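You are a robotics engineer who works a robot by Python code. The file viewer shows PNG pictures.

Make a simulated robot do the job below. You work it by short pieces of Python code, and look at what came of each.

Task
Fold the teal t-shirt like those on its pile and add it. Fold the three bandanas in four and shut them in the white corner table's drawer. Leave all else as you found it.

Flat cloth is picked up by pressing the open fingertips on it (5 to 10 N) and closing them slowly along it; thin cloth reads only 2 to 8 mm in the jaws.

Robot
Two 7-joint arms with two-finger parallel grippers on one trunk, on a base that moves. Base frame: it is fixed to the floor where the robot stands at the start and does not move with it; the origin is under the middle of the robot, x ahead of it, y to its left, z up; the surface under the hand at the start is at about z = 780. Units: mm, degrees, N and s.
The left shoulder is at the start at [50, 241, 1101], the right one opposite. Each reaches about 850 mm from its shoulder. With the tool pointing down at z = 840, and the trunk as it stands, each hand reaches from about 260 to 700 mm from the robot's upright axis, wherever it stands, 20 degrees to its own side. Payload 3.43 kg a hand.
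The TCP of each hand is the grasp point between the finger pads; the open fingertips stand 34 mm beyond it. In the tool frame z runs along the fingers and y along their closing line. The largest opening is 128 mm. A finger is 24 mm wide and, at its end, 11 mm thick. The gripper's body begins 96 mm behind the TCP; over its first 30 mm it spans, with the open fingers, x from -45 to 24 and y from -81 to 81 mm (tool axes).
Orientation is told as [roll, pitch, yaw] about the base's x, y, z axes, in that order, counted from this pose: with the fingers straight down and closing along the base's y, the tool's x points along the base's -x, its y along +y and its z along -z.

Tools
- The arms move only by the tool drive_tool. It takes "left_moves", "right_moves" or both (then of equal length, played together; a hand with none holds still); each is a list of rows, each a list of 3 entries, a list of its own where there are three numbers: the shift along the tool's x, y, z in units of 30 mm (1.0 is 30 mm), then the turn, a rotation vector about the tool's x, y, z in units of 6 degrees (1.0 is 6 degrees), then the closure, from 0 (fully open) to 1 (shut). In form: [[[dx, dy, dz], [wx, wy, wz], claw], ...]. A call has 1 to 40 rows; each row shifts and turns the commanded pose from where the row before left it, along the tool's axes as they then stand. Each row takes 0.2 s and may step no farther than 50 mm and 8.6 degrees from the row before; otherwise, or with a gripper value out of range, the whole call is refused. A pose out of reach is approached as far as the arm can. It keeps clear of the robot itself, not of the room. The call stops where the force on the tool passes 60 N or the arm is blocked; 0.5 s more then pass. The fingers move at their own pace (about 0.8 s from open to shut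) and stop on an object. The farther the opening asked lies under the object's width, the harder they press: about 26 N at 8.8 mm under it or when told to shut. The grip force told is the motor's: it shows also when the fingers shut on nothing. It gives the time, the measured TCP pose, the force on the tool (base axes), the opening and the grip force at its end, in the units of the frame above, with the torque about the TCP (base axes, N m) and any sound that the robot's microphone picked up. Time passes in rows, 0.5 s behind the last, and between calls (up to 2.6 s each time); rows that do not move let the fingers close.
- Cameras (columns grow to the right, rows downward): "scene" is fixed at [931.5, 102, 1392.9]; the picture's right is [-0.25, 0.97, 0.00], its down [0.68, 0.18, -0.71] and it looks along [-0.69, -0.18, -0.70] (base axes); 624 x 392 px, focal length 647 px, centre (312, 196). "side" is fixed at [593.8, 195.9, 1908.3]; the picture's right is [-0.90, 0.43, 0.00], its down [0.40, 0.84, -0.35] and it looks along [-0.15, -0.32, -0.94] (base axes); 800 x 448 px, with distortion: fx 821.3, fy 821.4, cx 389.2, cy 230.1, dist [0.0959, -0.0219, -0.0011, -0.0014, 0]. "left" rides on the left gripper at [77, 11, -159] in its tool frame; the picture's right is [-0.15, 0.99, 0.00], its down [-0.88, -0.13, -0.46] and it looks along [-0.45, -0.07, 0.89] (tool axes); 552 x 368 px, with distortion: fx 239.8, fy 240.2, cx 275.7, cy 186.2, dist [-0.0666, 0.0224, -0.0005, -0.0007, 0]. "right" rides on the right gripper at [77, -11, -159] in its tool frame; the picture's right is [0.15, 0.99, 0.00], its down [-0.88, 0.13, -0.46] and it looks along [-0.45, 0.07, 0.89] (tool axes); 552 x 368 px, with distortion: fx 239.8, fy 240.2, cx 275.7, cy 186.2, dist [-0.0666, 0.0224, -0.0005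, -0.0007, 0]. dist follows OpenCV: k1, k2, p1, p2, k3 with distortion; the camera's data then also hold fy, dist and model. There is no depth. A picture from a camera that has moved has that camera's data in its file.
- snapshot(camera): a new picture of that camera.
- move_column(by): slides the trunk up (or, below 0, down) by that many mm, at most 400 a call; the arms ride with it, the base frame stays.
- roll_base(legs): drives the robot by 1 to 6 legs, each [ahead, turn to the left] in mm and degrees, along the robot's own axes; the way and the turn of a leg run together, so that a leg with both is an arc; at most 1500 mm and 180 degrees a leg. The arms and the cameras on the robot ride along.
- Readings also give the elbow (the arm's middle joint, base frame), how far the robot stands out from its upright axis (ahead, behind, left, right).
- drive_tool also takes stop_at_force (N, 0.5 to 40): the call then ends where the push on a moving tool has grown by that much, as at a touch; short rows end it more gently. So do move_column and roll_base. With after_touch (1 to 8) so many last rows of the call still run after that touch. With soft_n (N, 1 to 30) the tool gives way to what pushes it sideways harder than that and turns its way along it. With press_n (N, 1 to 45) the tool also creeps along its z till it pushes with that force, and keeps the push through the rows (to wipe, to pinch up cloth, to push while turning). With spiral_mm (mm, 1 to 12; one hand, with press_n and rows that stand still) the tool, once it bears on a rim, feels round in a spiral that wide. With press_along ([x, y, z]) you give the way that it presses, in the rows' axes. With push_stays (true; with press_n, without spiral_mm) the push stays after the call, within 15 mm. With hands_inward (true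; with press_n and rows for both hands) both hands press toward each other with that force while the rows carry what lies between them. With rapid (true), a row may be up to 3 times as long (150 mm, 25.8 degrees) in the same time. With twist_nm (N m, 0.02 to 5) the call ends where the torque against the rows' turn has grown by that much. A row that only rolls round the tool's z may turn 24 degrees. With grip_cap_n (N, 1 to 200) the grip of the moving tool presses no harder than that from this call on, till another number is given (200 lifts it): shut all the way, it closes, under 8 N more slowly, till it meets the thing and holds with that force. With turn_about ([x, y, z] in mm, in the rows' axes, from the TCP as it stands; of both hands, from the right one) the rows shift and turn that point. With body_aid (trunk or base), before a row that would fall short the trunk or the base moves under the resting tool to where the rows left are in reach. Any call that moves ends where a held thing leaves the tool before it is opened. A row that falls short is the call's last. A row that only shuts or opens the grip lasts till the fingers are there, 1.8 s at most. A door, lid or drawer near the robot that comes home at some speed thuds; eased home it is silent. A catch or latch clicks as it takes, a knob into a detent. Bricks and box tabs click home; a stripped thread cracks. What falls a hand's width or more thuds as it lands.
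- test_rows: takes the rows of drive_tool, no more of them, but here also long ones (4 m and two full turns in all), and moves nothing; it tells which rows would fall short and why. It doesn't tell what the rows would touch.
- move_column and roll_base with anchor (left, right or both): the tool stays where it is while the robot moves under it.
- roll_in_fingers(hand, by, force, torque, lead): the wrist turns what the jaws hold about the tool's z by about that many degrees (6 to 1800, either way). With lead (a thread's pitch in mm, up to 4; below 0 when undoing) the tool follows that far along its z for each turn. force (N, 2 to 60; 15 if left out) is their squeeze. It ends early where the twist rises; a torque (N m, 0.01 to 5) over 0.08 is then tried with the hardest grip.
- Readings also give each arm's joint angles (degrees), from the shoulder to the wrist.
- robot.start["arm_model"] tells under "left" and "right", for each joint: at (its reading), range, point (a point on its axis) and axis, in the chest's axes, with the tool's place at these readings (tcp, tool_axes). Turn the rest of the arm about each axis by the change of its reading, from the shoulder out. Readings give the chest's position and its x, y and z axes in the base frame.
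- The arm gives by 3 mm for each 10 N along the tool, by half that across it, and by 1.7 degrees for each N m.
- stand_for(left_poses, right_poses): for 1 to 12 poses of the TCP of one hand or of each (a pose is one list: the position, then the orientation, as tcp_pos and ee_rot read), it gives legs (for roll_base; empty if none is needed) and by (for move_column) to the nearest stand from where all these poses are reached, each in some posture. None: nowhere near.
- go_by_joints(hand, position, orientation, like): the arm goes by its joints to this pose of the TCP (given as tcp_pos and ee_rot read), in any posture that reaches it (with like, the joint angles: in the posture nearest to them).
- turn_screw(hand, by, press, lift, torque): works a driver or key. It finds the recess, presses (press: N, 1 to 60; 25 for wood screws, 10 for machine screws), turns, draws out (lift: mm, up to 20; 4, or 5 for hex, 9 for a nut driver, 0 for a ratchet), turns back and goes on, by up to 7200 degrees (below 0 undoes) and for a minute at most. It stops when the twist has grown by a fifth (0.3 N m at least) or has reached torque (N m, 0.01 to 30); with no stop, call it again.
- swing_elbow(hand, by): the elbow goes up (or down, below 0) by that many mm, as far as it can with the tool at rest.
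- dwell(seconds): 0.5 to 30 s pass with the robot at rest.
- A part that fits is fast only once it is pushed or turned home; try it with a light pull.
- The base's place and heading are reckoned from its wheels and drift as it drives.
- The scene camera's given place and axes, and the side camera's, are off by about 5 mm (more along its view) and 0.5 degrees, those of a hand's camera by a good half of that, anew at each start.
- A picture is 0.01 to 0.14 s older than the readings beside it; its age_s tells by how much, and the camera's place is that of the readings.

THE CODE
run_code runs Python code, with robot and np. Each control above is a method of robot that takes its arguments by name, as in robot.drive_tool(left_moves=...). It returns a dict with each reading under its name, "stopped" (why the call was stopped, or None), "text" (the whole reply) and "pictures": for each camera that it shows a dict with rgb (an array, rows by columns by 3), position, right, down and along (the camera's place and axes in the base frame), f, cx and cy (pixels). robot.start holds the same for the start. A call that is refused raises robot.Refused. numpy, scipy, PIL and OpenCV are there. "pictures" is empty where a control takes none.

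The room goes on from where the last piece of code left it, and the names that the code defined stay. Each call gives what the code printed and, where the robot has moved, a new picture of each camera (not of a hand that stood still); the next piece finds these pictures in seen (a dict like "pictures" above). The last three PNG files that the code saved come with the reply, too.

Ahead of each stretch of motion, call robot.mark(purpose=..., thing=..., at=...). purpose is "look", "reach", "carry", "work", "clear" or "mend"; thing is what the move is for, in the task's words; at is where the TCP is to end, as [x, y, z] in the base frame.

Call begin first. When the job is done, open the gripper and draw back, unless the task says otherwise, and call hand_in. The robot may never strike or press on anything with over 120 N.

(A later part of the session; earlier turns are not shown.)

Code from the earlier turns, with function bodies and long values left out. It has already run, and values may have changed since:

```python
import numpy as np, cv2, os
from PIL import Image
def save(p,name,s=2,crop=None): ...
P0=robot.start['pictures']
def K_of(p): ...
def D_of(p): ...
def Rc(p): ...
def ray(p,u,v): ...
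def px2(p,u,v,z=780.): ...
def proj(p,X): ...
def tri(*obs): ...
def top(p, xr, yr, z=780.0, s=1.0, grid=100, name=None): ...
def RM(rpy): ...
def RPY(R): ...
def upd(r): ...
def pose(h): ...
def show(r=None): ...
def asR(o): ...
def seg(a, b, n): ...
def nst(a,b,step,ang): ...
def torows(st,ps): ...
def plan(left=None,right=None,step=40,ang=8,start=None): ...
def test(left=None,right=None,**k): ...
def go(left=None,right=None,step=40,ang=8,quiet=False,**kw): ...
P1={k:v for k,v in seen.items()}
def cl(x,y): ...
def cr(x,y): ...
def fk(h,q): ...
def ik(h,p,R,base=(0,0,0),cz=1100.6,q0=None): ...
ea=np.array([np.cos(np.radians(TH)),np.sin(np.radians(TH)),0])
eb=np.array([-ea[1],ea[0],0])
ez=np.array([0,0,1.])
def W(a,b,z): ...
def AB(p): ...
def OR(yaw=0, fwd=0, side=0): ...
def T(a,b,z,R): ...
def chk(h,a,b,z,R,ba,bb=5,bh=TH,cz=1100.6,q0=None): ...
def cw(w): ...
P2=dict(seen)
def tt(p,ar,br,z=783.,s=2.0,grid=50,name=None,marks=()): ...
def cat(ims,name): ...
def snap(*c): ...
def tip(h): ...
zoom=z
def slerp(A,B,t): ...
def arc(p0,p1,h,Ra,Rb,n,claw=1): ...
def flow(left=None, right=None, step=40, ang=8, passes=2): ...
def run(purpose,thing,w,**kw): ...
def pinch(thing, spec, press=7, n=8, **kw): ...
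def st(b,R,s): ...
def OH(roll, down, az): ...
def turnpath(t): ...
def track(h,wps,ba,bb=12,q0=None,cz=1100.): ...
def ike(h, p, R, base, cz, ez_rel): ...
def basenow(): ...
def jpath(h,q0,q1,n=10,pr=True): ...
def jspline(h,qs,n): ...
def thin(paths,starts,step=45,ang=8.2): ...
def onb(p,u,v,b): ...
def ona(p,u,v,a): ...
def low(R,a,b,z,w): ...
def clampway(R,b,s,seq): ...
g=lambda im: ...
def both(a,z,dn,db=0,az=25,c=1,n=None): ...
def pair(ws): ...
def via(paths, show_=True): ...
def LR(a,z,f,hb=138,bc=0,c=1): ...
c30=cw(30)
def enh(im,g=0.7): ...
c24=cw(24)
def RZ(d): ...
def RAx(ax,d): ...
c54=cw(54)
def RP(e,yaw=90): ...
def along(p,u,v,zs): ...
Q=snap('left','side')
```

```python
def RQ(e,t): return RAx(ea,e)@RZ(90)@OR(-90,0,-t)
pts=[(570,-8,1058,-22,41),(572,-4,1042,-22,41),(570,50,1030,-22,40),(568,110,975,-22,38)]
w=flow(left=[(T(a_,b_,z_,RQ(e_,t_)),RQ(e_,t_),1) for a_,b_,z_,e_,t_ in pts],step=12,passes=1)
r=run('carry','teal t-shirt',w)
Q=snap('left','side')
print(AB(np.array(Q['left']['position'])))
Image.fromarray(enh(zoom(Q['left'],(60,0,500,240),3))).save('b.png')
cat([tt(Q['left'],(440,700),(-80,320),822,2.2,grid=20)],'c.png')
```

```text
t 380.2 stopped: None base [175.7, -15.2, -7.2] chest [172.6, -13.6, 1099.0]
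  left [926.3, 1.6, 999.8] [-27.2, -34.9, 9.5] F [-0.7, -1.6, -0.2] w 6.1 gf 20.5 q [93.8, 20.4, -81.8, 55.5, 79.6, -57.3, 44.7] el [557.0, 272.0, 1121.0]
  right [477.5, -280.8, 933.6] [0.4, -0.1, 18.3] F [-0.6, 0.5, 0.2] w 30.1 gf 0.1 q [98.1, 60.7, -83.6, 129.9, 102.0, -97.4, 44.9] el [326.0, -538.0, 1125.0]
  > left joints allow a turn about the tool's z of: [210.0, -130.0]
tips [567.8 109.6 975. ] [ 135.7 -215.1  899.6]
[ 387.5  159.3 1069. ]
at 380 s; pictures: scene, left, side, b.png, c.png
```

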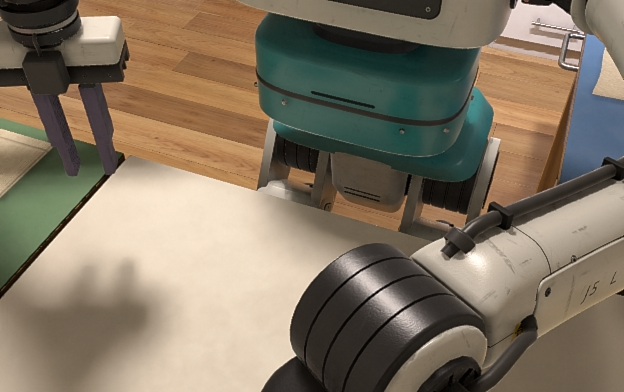

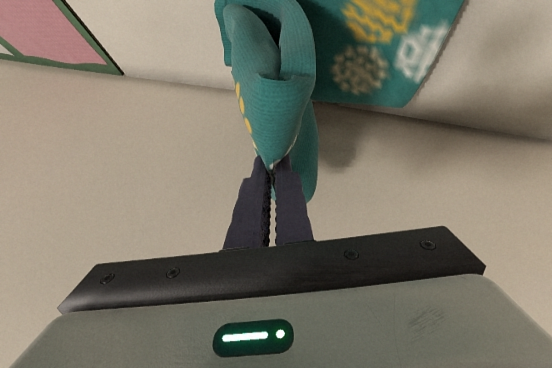

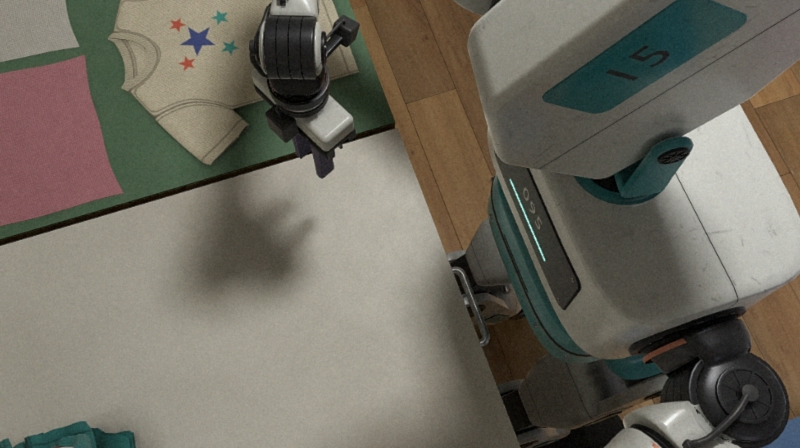

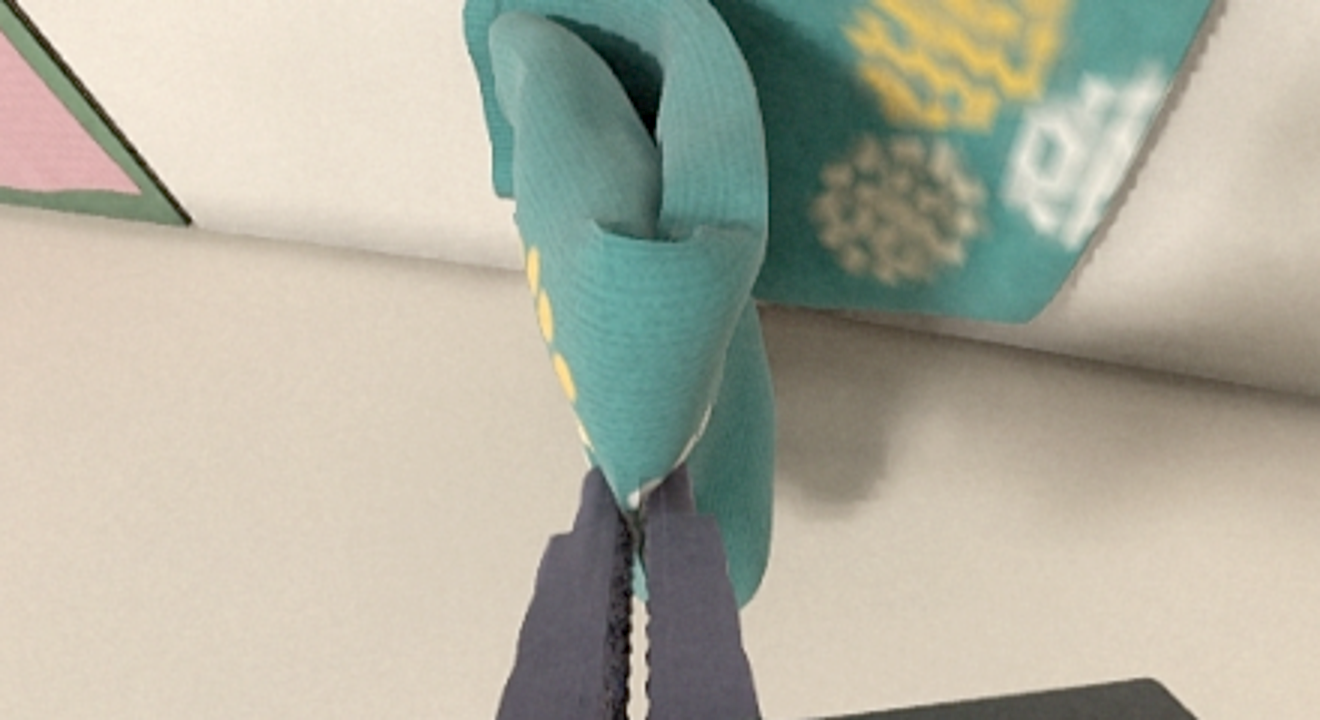

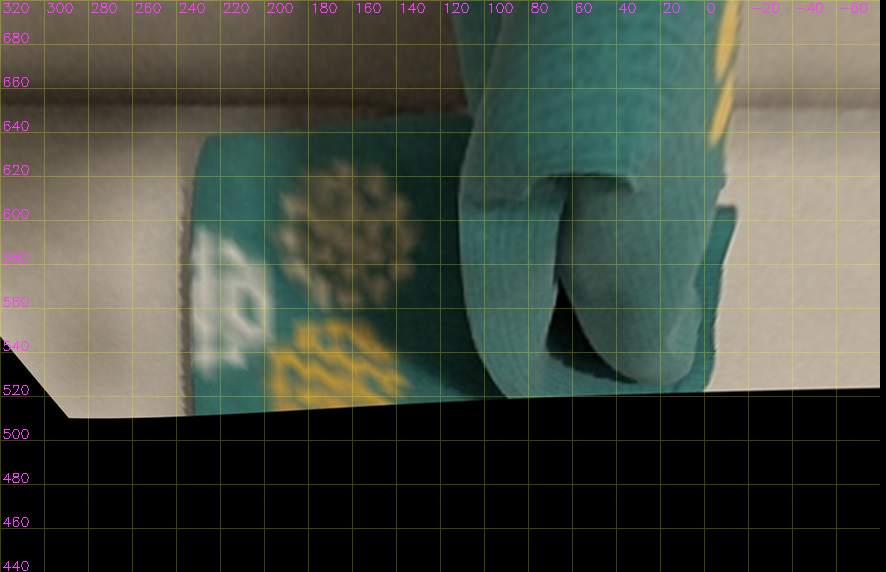

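```python
cat([enh(zoom(Q['side'],(0,390,160,448),7))],'a.png')
cat([tt(Q['side'],(440,660),(-40,80),830,4,grid=20),tt(Q['left'],(440,660),(-40,80),832,4,grid=20)],'d.png')
```

```text
at 380 s; pictures: a.png, d.png
```

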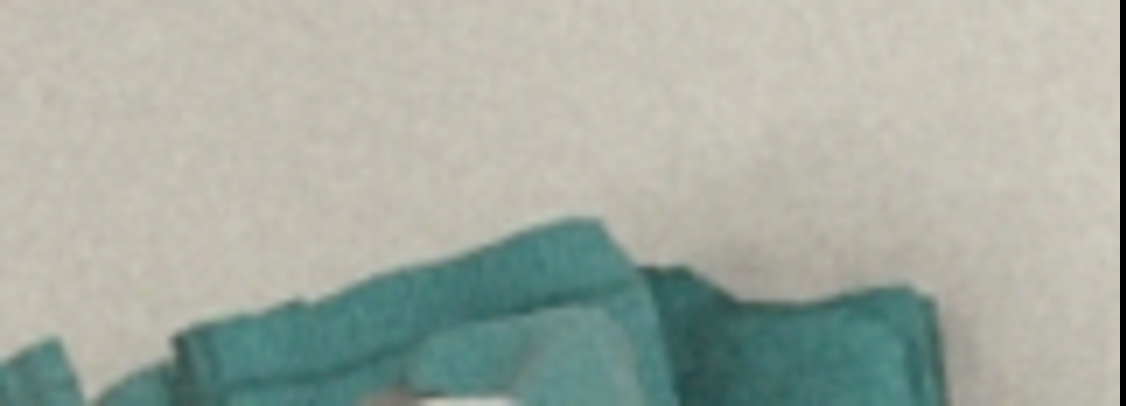

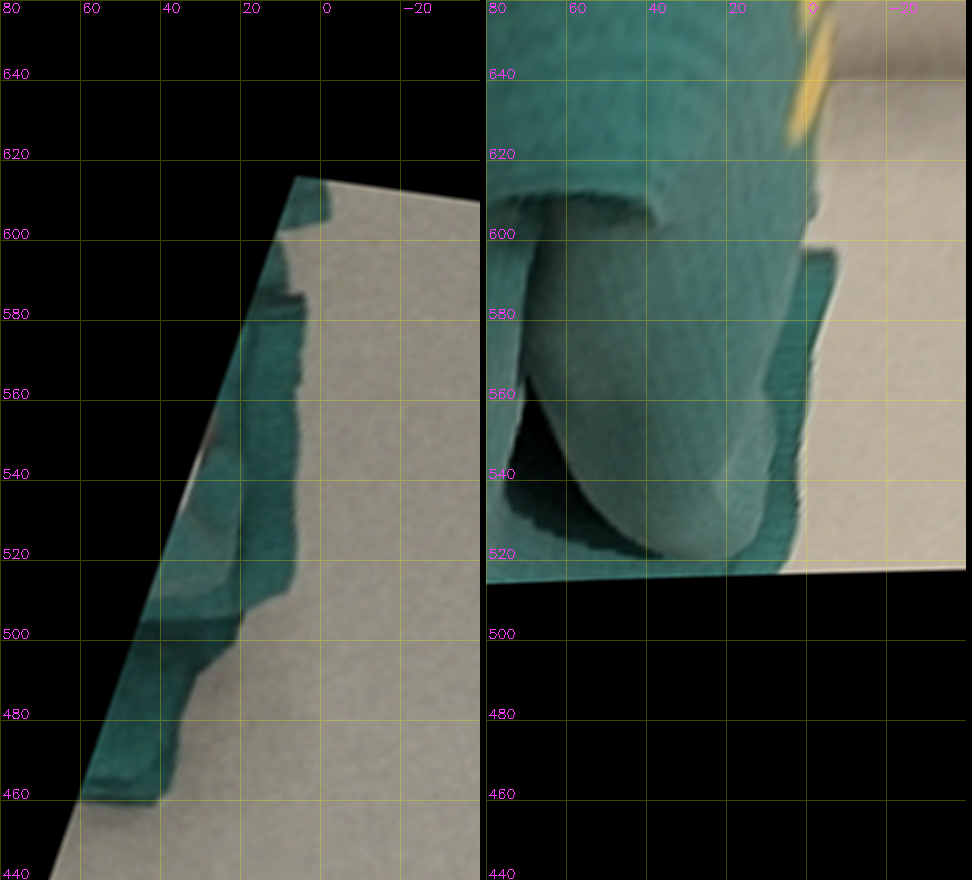

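```python
pts=[(558,85,1015,-22,37),(538,70,1034,-22,37)]
w=flow(left=[(T(a_,b_,z_,RQ(e_,t_)),RQ(e_,t_),1) for a_,b_,z_,e_,t_ in pts],step=12,passes=1)
r=run('carry','teal t-shirt',w)
Q=snap('left','side')
cat([tt(Q['side'],(440,680),(-40,100),828,3,grid=20),tt(Q['left'],(440,680),(-40,280),828,3,grid=20)],'b.png')
cat([enh(zoom(Q['side'],(0,390,160,448),6))],'c.png')
```

```text
t 382.8 stopped: None base [175.7, -15.2, -7.2] chest [172.8, -13.4, 1099.8]
  left [893.0, -33.2, 1058.7] [-27.2, -34.0, 9.0] F [-1.5, -1.3, -1.5] w 6.1 gf 20.4 q [100.0, 18.2, -81.4, 59.0, 80.8, -63.9, 50.7] el [555.0, 260.0, 1155.0]
  right [477.6, -280.5, 933.5] [0.4, -0.1, 18.3] F [-0.5, 0.9, 0.3] w 30.1 gf 0.1 q [98.0, 60.7, -83.6, 129.9, 101.9, -97.3, 44.9] el [326.0, -538.0, 1126.0]
  > left joints allow a turn about the tool's z of: [220.0, -120.0]
tips [ 538.5   70.8 1033.6] [ 135.8 -214.8  899.5]
at 383 s; pictures: scene, left, side, b.png, c.png
```

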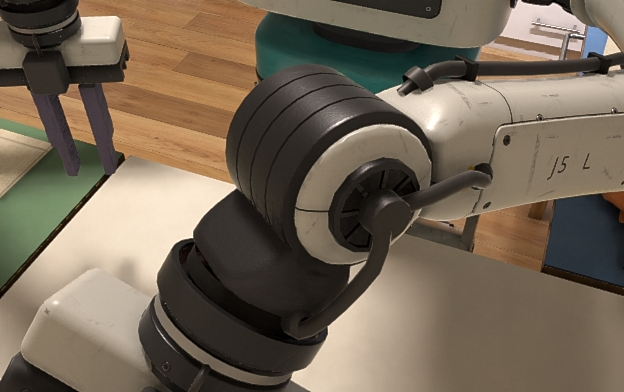

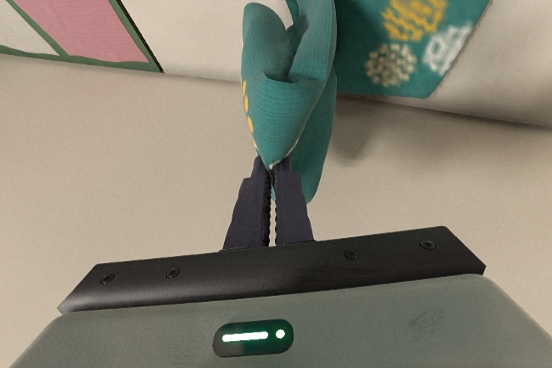

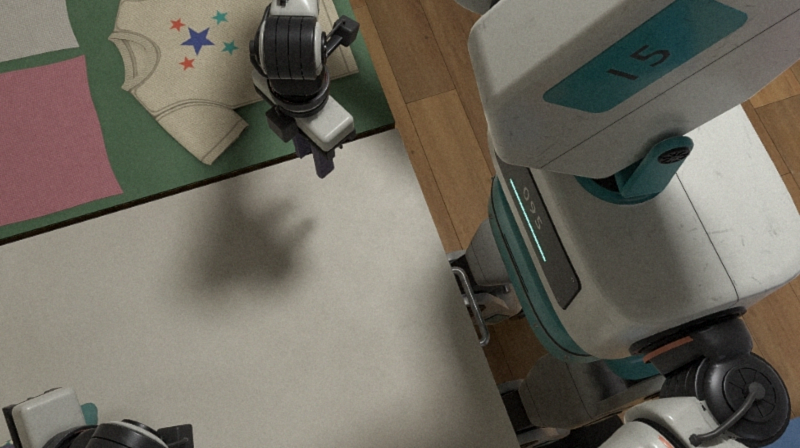

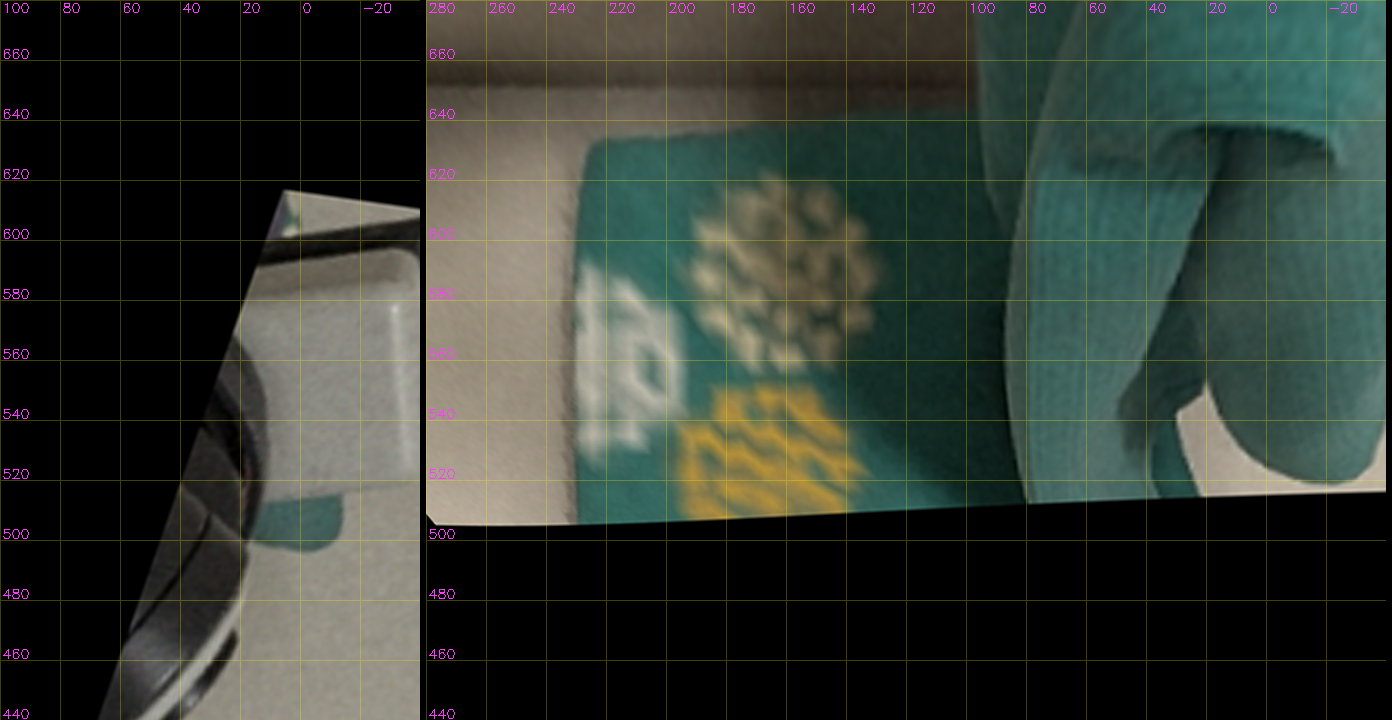

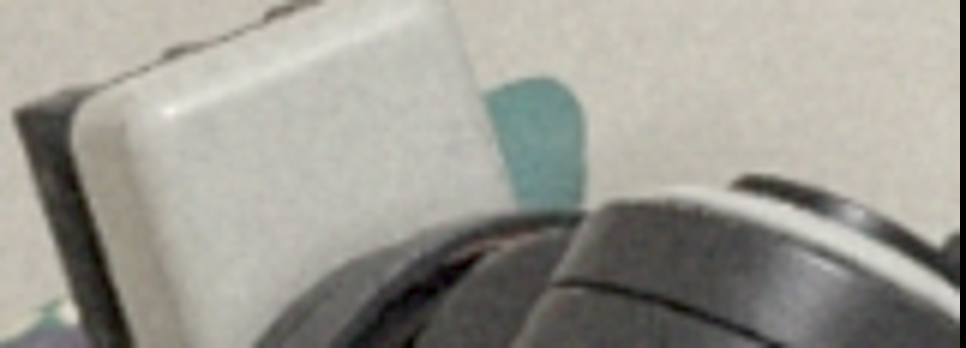

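```python
pts=[(543,108,993,-22,37),(553,160,937,-20,35)]
w=flow(left=[(T(a_,b_,z_,RQ(e_,t_)),RQ(e_,t_),1) for a_,b_,z_,e_,t_ in pts],step=12,passes=1)
r=run('carry','teal t-shirt',w)
Q=snap('left','side')
cat([tt(Q['side'],(440,680),(-40,100),830,3,grid=20),tt(Q['left'],(440,680),(-40,280),830,3,grid=20)],'a.png')
Image.fromarray(enh(zoom(Q['left'],(60,0,500,240),3))).save('d.png')
```

```text
t 387.0 stopped: None base [175.7, -15.2, -7.2] chest [172.7, -13.3, 1097.9]
  left [919.5, 53.4, 963.8] [-23.8, -32.3, 6.4] F [0.8, 0.9, 0.5] w 6.1 gf 20.7 q [91.6, 26.9, -82.7, 58.8, 82.8, -58.4, 39.3] el [550.0, 306.0, 1108.0]
  right [477.6, -280.5, 933.8] [0.4, -0.1, 18.3] F [-0.3, 0.9, 0.0] w 30.1 gf 0.0 q [98.3, 60.7, -83.4, 129.8, 102.2, -97.5, 44.9] el [326.0, -538.0, 1124.0]
  > left joints allow a turn about the tool's z of: [210.0, -130.0]
tips [553.1 160.7 937.5] [ 135.8 -214.8  899.8]
at 387 s; pictures: scene, left, side, a.png, d.png
```

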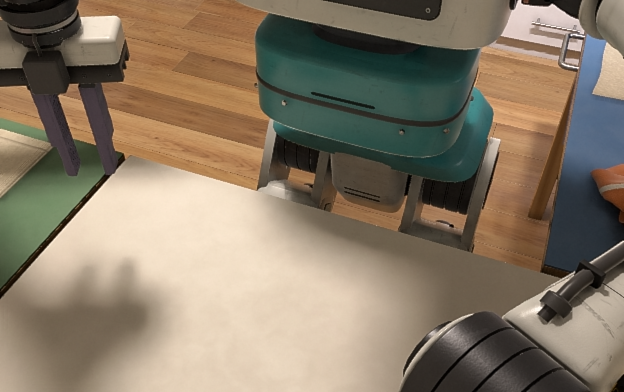

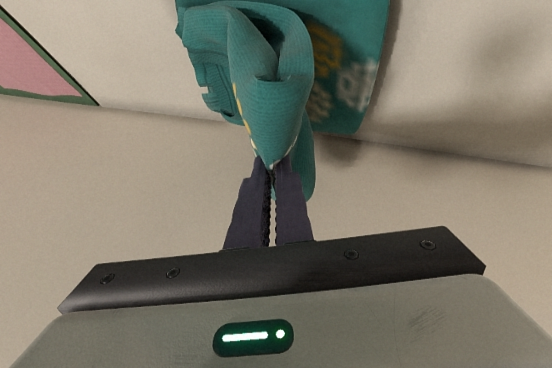

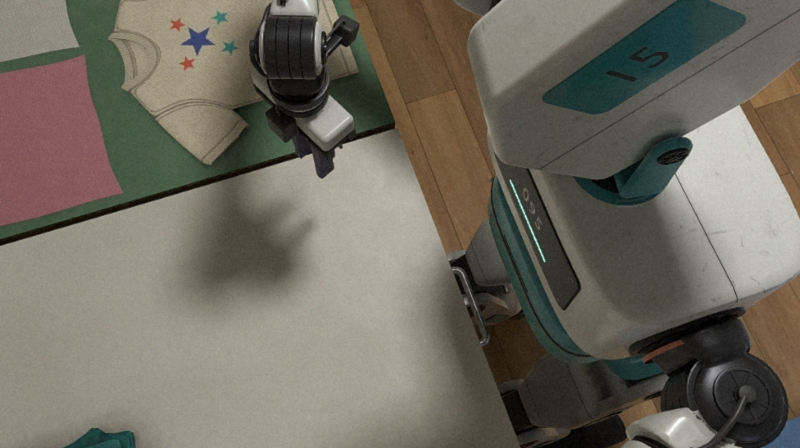

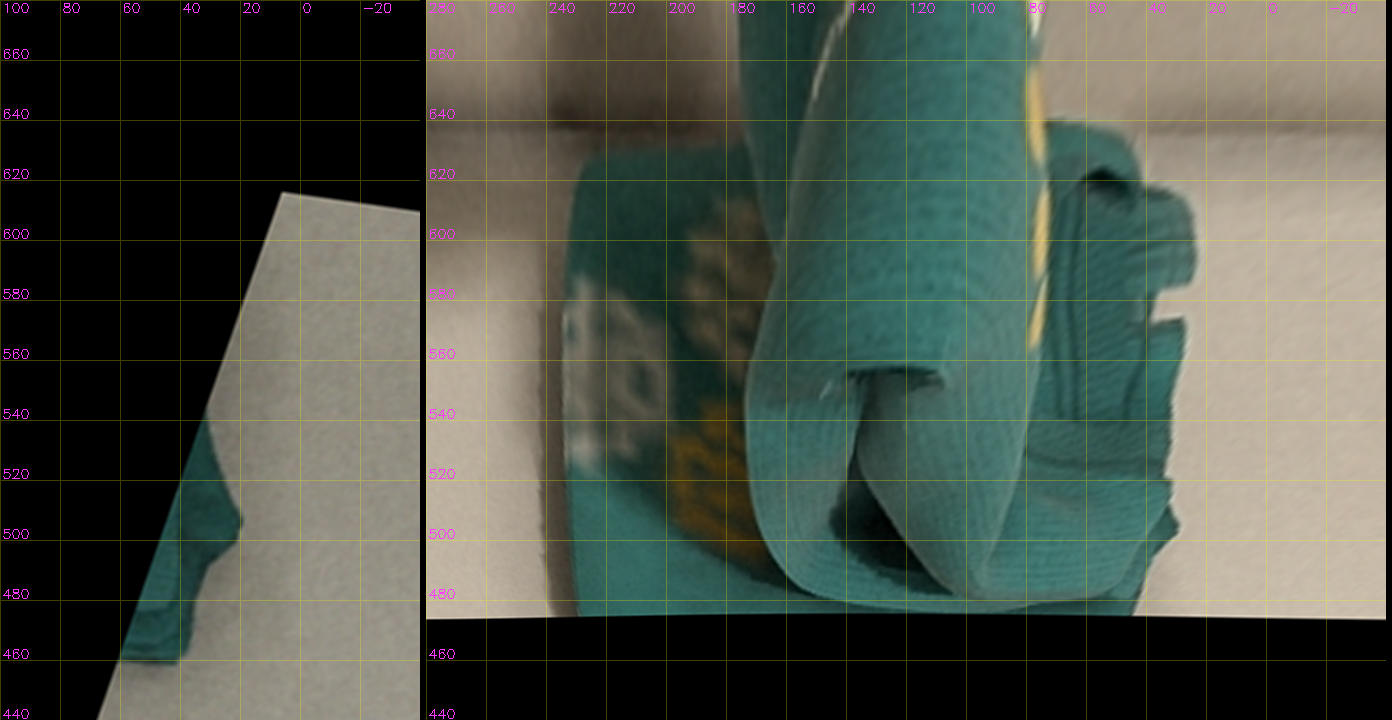

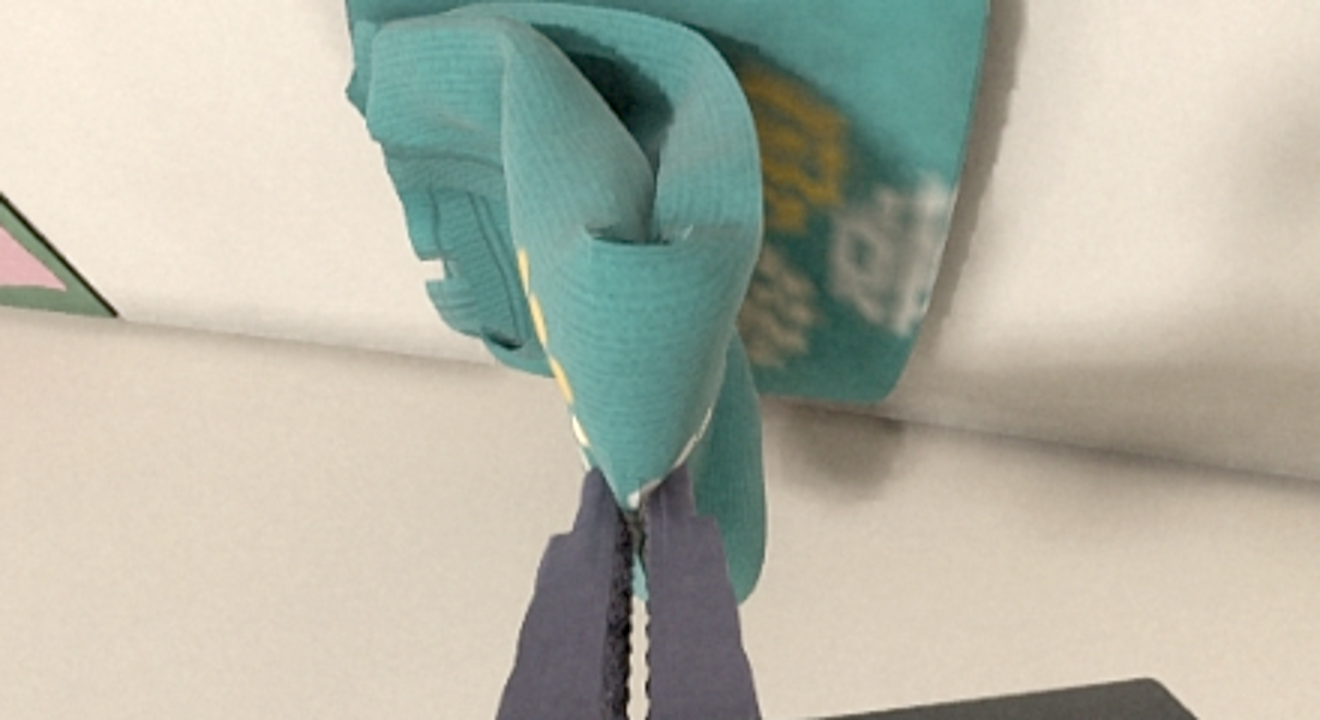

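```python
pts=[(559,200,892,-18,34),(562,212,862,-15,34),(562,209,842,-12,34)]
w=flow(left=[(T(a_,b_,z_,RQ(e_,t_)),RQ(e_,t_),1) for a_,b_,z_,e_,t_ in pts],step=12,passes=1)
r=run('carry','teal t-shirt',w)
Q=snap('left','side')
cat([tt(Q['left'],(440,680),(-40,280),835,3,grid=20)],'b.png')
Image.fromarray(enh(zoom(Q['left'],(60,0,500,240),3))).save('c.png')
```

```text
t 392.1 stopped: None base [175.7, -15.2, -7.2] chest [172.4, -13.3, 1098.6]
  left [934.4, 96.6, 871.2] [-14.3, -33.1, 0.8] F [0.1, 0.9, 2.5] w 6.1 gf 20.4 q [85.0, 26.7, -87.0, 53.8, 78.7, -52.8, 33.2] el [550.0, 305.0, 1075.0]
  right [477.3, -280.5, 933.6] [0.4, -0.1, 18.3] F [-0.4, 0.7, -0.5] w 30.1 gf 0.2 q [98.1, 60.7, -83.5, 129.9, 102.1, -97.4, 44.9] el [326.0, -538.0, 1125.0]
  > left joints allow a turn about the tool's z of: [200.0, -140.0]
tips [562.2 209.  843.6] [ 135.5 -214.8  899.6]
at 392 s; pictures: scene, left, side, b.png, c.png
```

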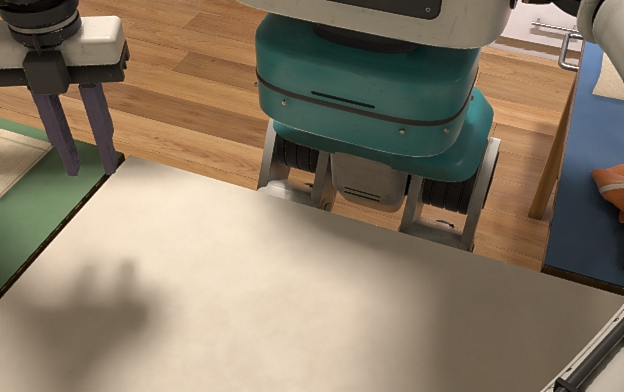

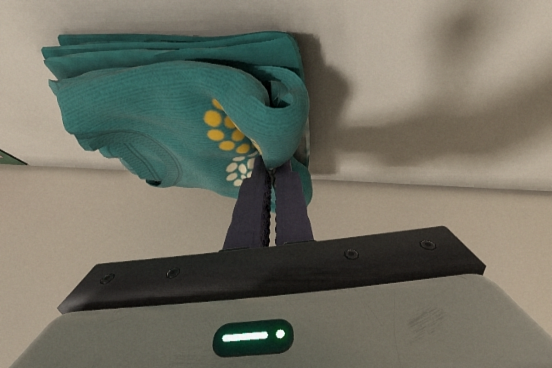

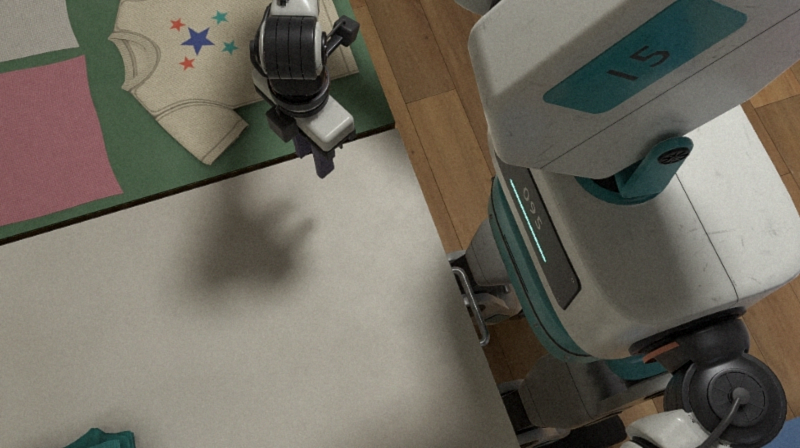

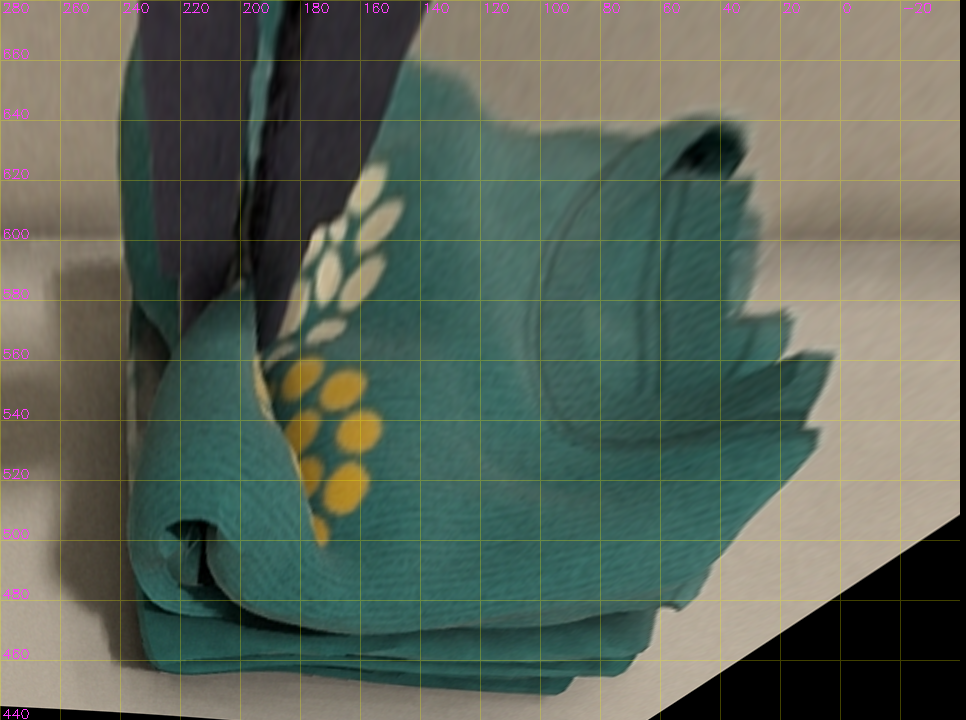

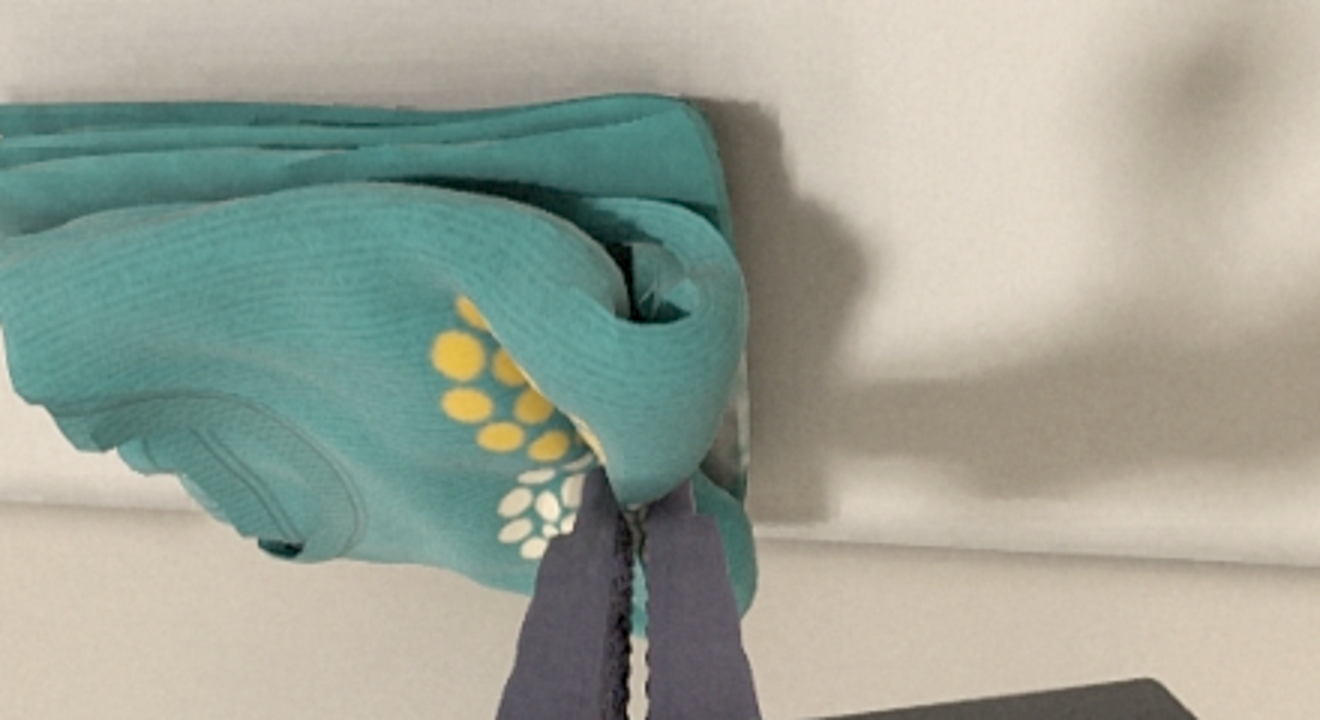

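```python
Rr_=RQ(-12,34);ya=Rr_[:,1]*np.sign(Rr_[:,1]@eb);p0=pose('left')[0]
Rv=RQ(-10,28)
w={'left':[(p0+22*ya+3*ez,Rr_,c54,5),(T(558,246,872,Rr_),Rr_,c54,3),(T(525,215,935,Rv),Rv,c54,3)]}
r=run('clear','teal t-shirt',w)
Q=snap('left','side')
cat([tt(Q['left'],(440,680),(-40,280),843,3,grid=20)],'a.png')
Image.fromarray(enh(zoom(Q['left'],(60,0,500,240),3))).save('d.png')
```

```text
t 395.0 stopped: None base [175.7, -15.2, -7.2] chest [172.7, -13.3, 1100.1]
  left [900.1, 105.7, 963.4] [-11.1, -27.5, -1.9] F [0.0, -0.1, -0.6] w 54.4 gf 0.0 q [94.7, 29.1, -85.0, 59.0, 83.4, -69.5, 33.2] el [546.0, 318.0, 1125.0]
  right [477.5, -280.5, 933.5] [0.4, -0.1, 18.3] F [-0.6, 1.0, -0.3] w 30.1 gf 0.0 q [98.0, 60.7, -83.6, 129.9, 101.9, -97.3, 44.9] el [326.0, -538.0, 1126.0]
  > left joints allow a turn about the tool's z of: [200.0, -140.0]
tips [524.  214.6 933.8] [ 135.7 -214.8  899.5]
at 395 s; pictures: scene, left, side, a.png, d.png
```

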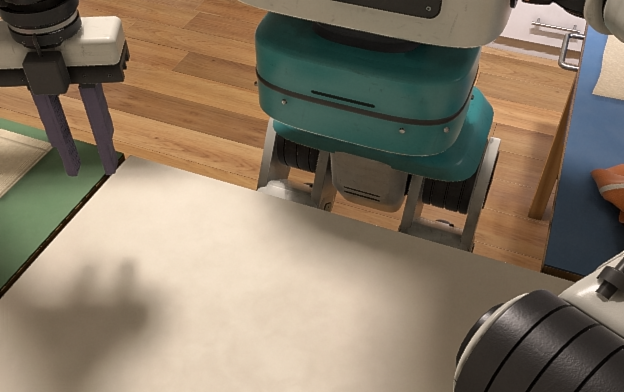

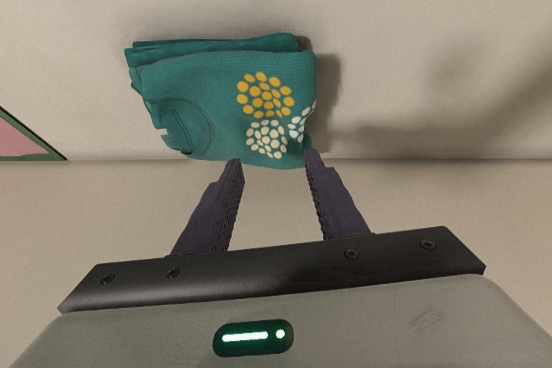

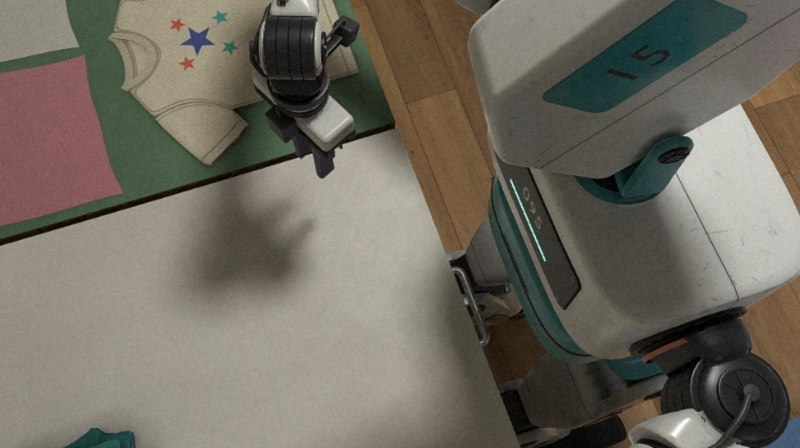

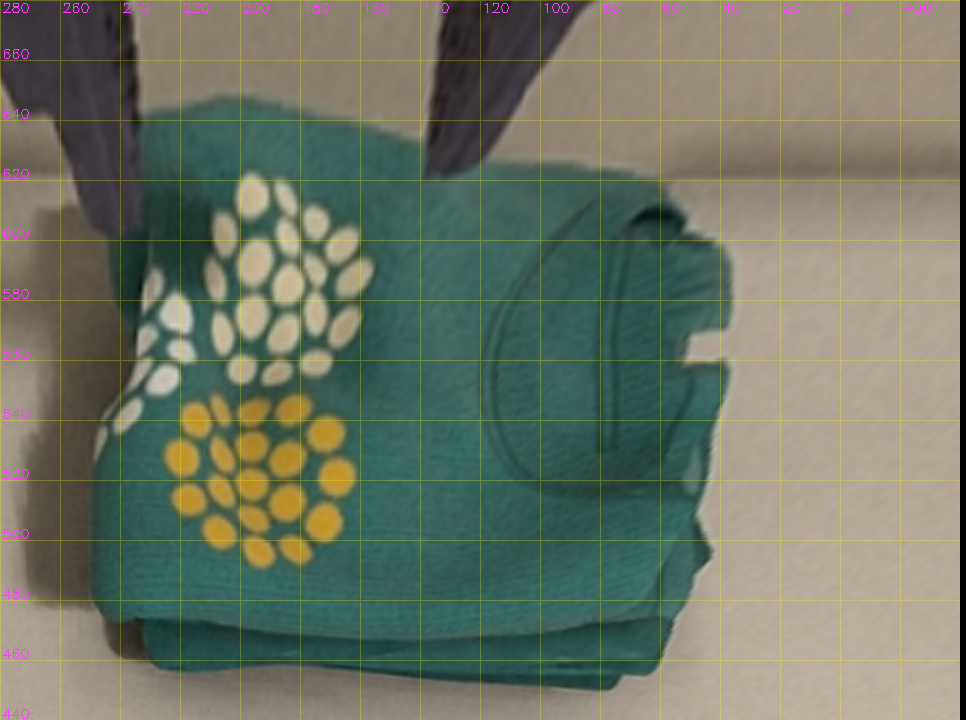

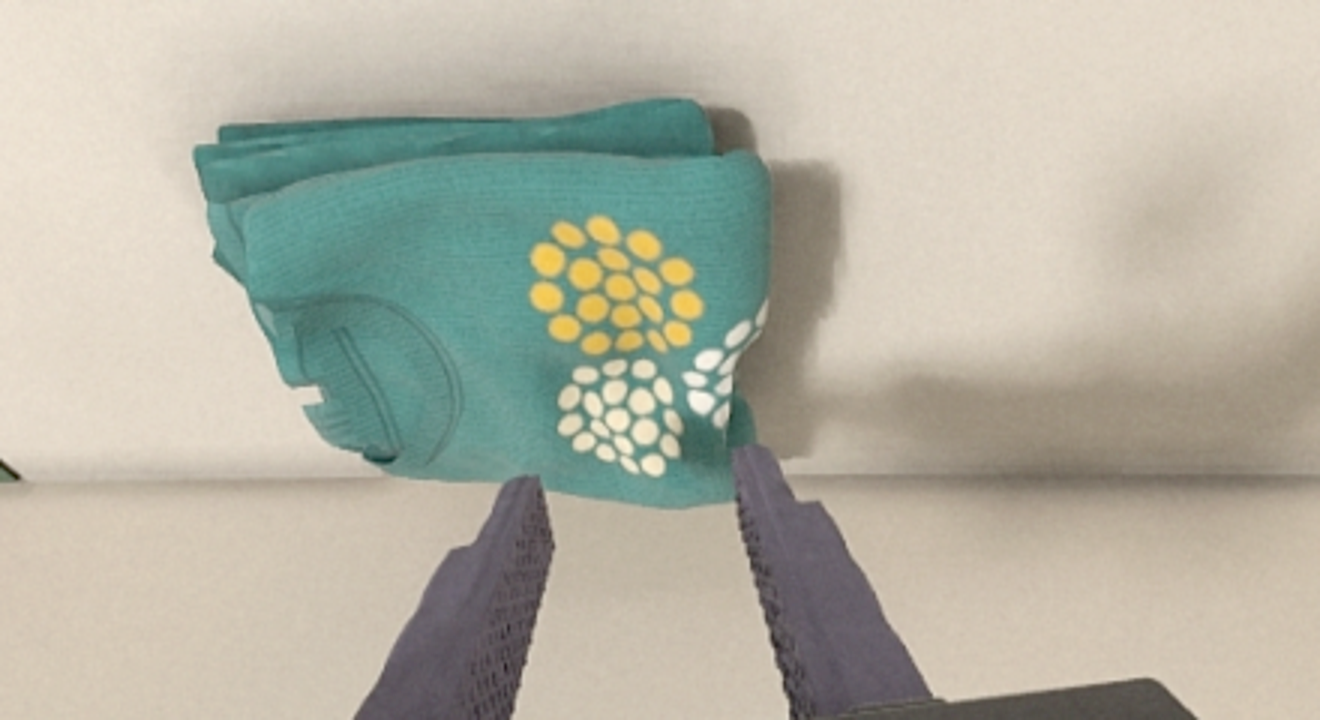

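```python
Rp=RQ(0,42);c40=cw(40)
w={'left':[(T(598,204,895,Rp),Rp,c40,3),(T(600,204,862,Rp),Rp,c40,1),(T(600,204,841,Rp),Rp,c40,2),(T(600,204,841,Rp),Rp,c40,1),(T(598,190,885,Rp),Rp,c24,2),
           (T(606,85,885,RQ(-12,46)),RQ(-12,46),c24,3),(T(610,74,845,RQ(-12,46)),RQ(-12,46),c24,3),(T(610,74,845,RQ(-12,46)),RQ(-12,46),c24,1),(T(590,90,900,RQ(-12,44)),RQ(-12,44),c30,2),(T(535,150,960,RQ(-4,28)),RQ(-4,28),c30,3)]}
r=run('work','teal t-shirt',w)
Q1=Q;Q=snap('left','side')
cat([tt(Q['left'],(440,680),(-40,280),843,3,grid=20)],'b.png')
Image.fromarray(enh(zoom(Q['left'],(60,0,500,240),3))).save('c.png')
```

```text
t 400.1 stopped: None base [175.7, -15.2, -7.2] chest [172.6, -13.4, 1104.2]
  left [903.2, 37.7, 989.6] [-4.7, -28.1, -4.7] F [-0.4, -0.7, 0.7] w 30.1 gf 0.0 q [97.1, 15.4, -84.3, 49.1, 77.6, -74.7, 35.8] el [559.0, 245.0, 1144.0]
  right [477.5, -280.6, 933.6] [0.4, -0.1, 18.3] F [-0.9, 0.7, -0.5] w 30.1 gf 0.0 q [97.5, 60.8, -84.0, 130.1, 101.2, -96.8, 44.9] el [326.0, -538.0, 1128.0]
  > left joints allow a turn about the tool's z of: [200.0, -140.0]
tips [535.5 150.5 959.7] [ 135.7 -214.9  899.6]
at 400 s; pictures: scene, left, side, b.png, c.png
```

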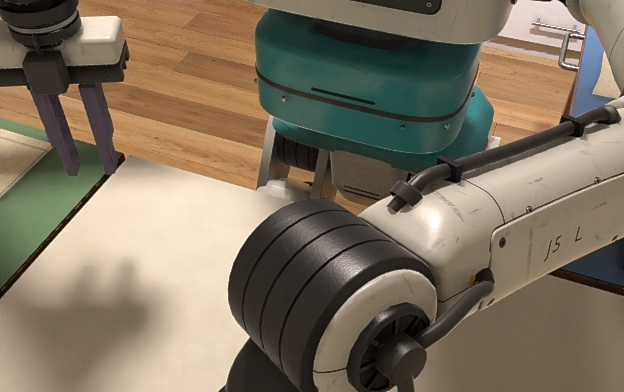

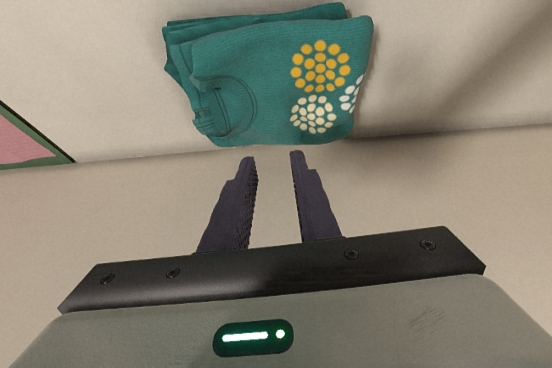

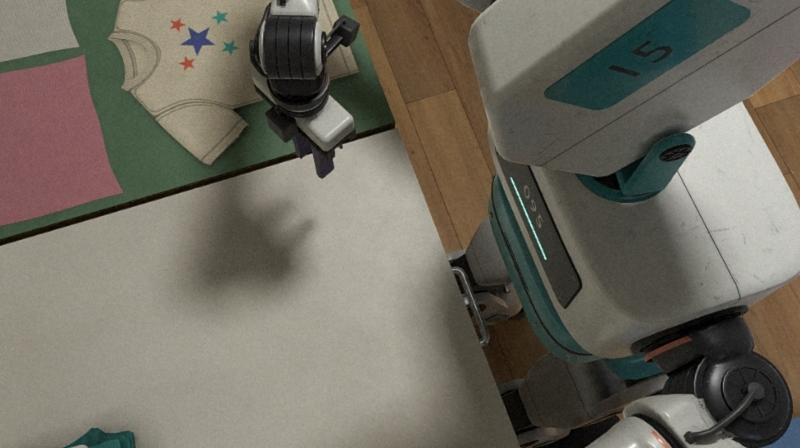

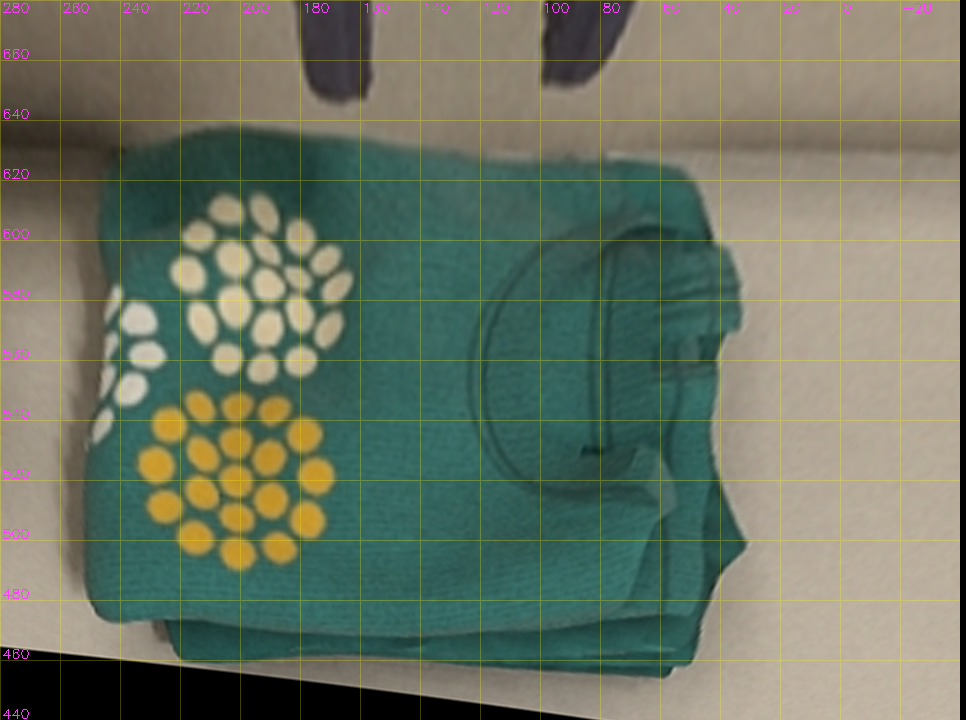

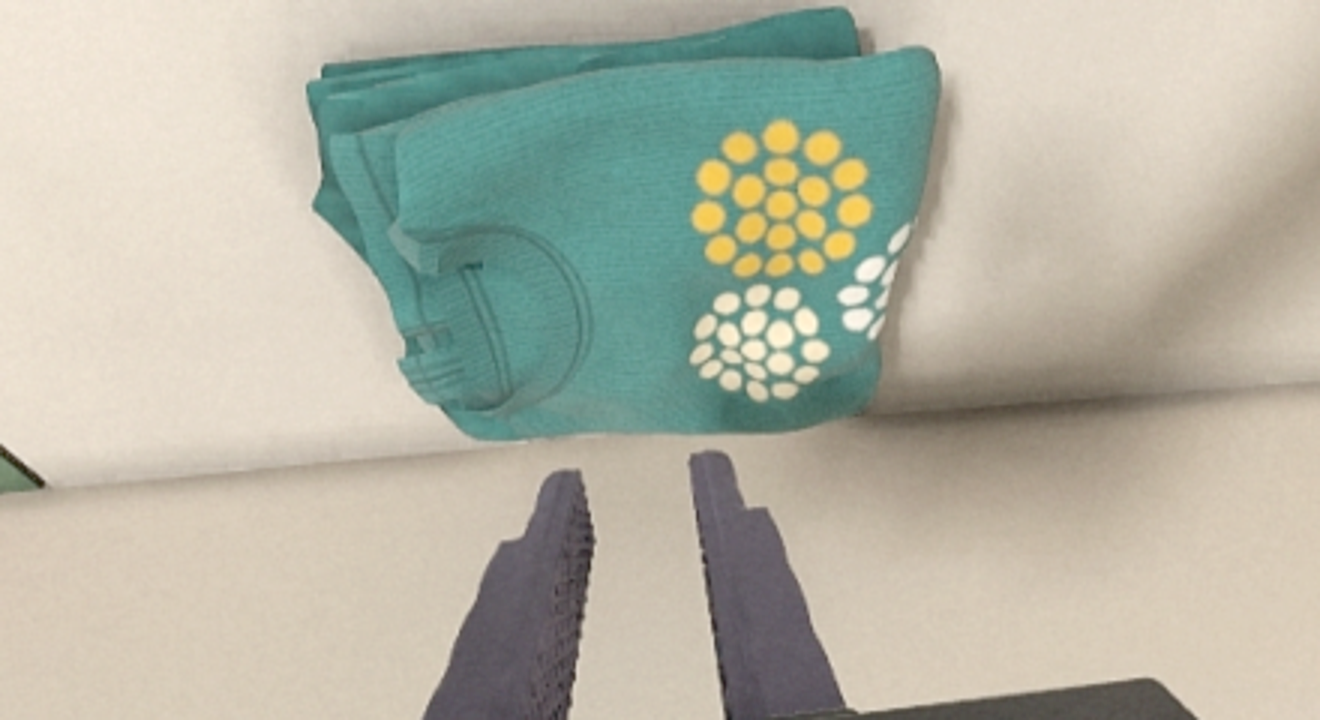

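```python
print(type(P0),list(P0.keys()) if isinstance(P0,dict) else None, list(P1.keys()),list(P2.keys()))
print(robot.start['text'][:1500])
cat([P0['left']['rgb'],P0['right']['rgb']],'a.png')
cat([P1[k_]['rgb'] for k_ in ('left','right') if k_ in P1]+[P2[k_]['rgb'] for k_ in ('left','right') if k_ in P2],'d.png')
cat([P0['scene']['rgb'],P0['side']['rgb']],'e.png')
```

```text
<class 'dict'> ['scene', 'right', 'left', 'side'] ['scene', 'right', 'left', 'side'] ['scene', 'right', 'left', 'side']
time: 0.0
left_tcp_pos: [410.3, 159.8, 927.6]
left_ee_rot: [0.0, 0.0, 0.1]
left_ft_force: [0.0, 0.0, 0.0]
left_wrist_torque: [0.0, 0.0, 0.0]
left_grip_width: 128.0
left_grasp_force: 0.1
left_joint angles: [95.5, 42.0, -84.7, 111.9, -82.8, 96.8, -109.4]
left_elbow: [292.0, 434.0, 1126.0]
right_tcp_pos: [361.6, -252.1, 1005.4]
right_ee_rot: [0.0, 0.1, 0.0]
right_ft_force: [0.0, 0.0, 0.0]
right_wrist_torque: [0.0, 0.0, 0.0]
right_grip_width: 128.0
right_grasp_force: 0.1
right_joint angles: [123.6, 59.6, -100.9, 119.4, -66.4, 97.7, -120.2]
right_elbow: [197.0, -499.0, 1194.0]
trunk travel left (down, up): [-272.0, 129.0]
robot x, y, heading: [2.4, -0.8, 0.0]
stands out: [460.0, 280.0, 500.0, 560.0]
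chest position: [-0.0, -0.0, 1100.6]
chest axes: [[1.0, 0.0, 0.0], [0.0, 1.0, 0.0], [0.0, 0.0, 1.0]]
at 400 s; pictures: a.png, e.png
```

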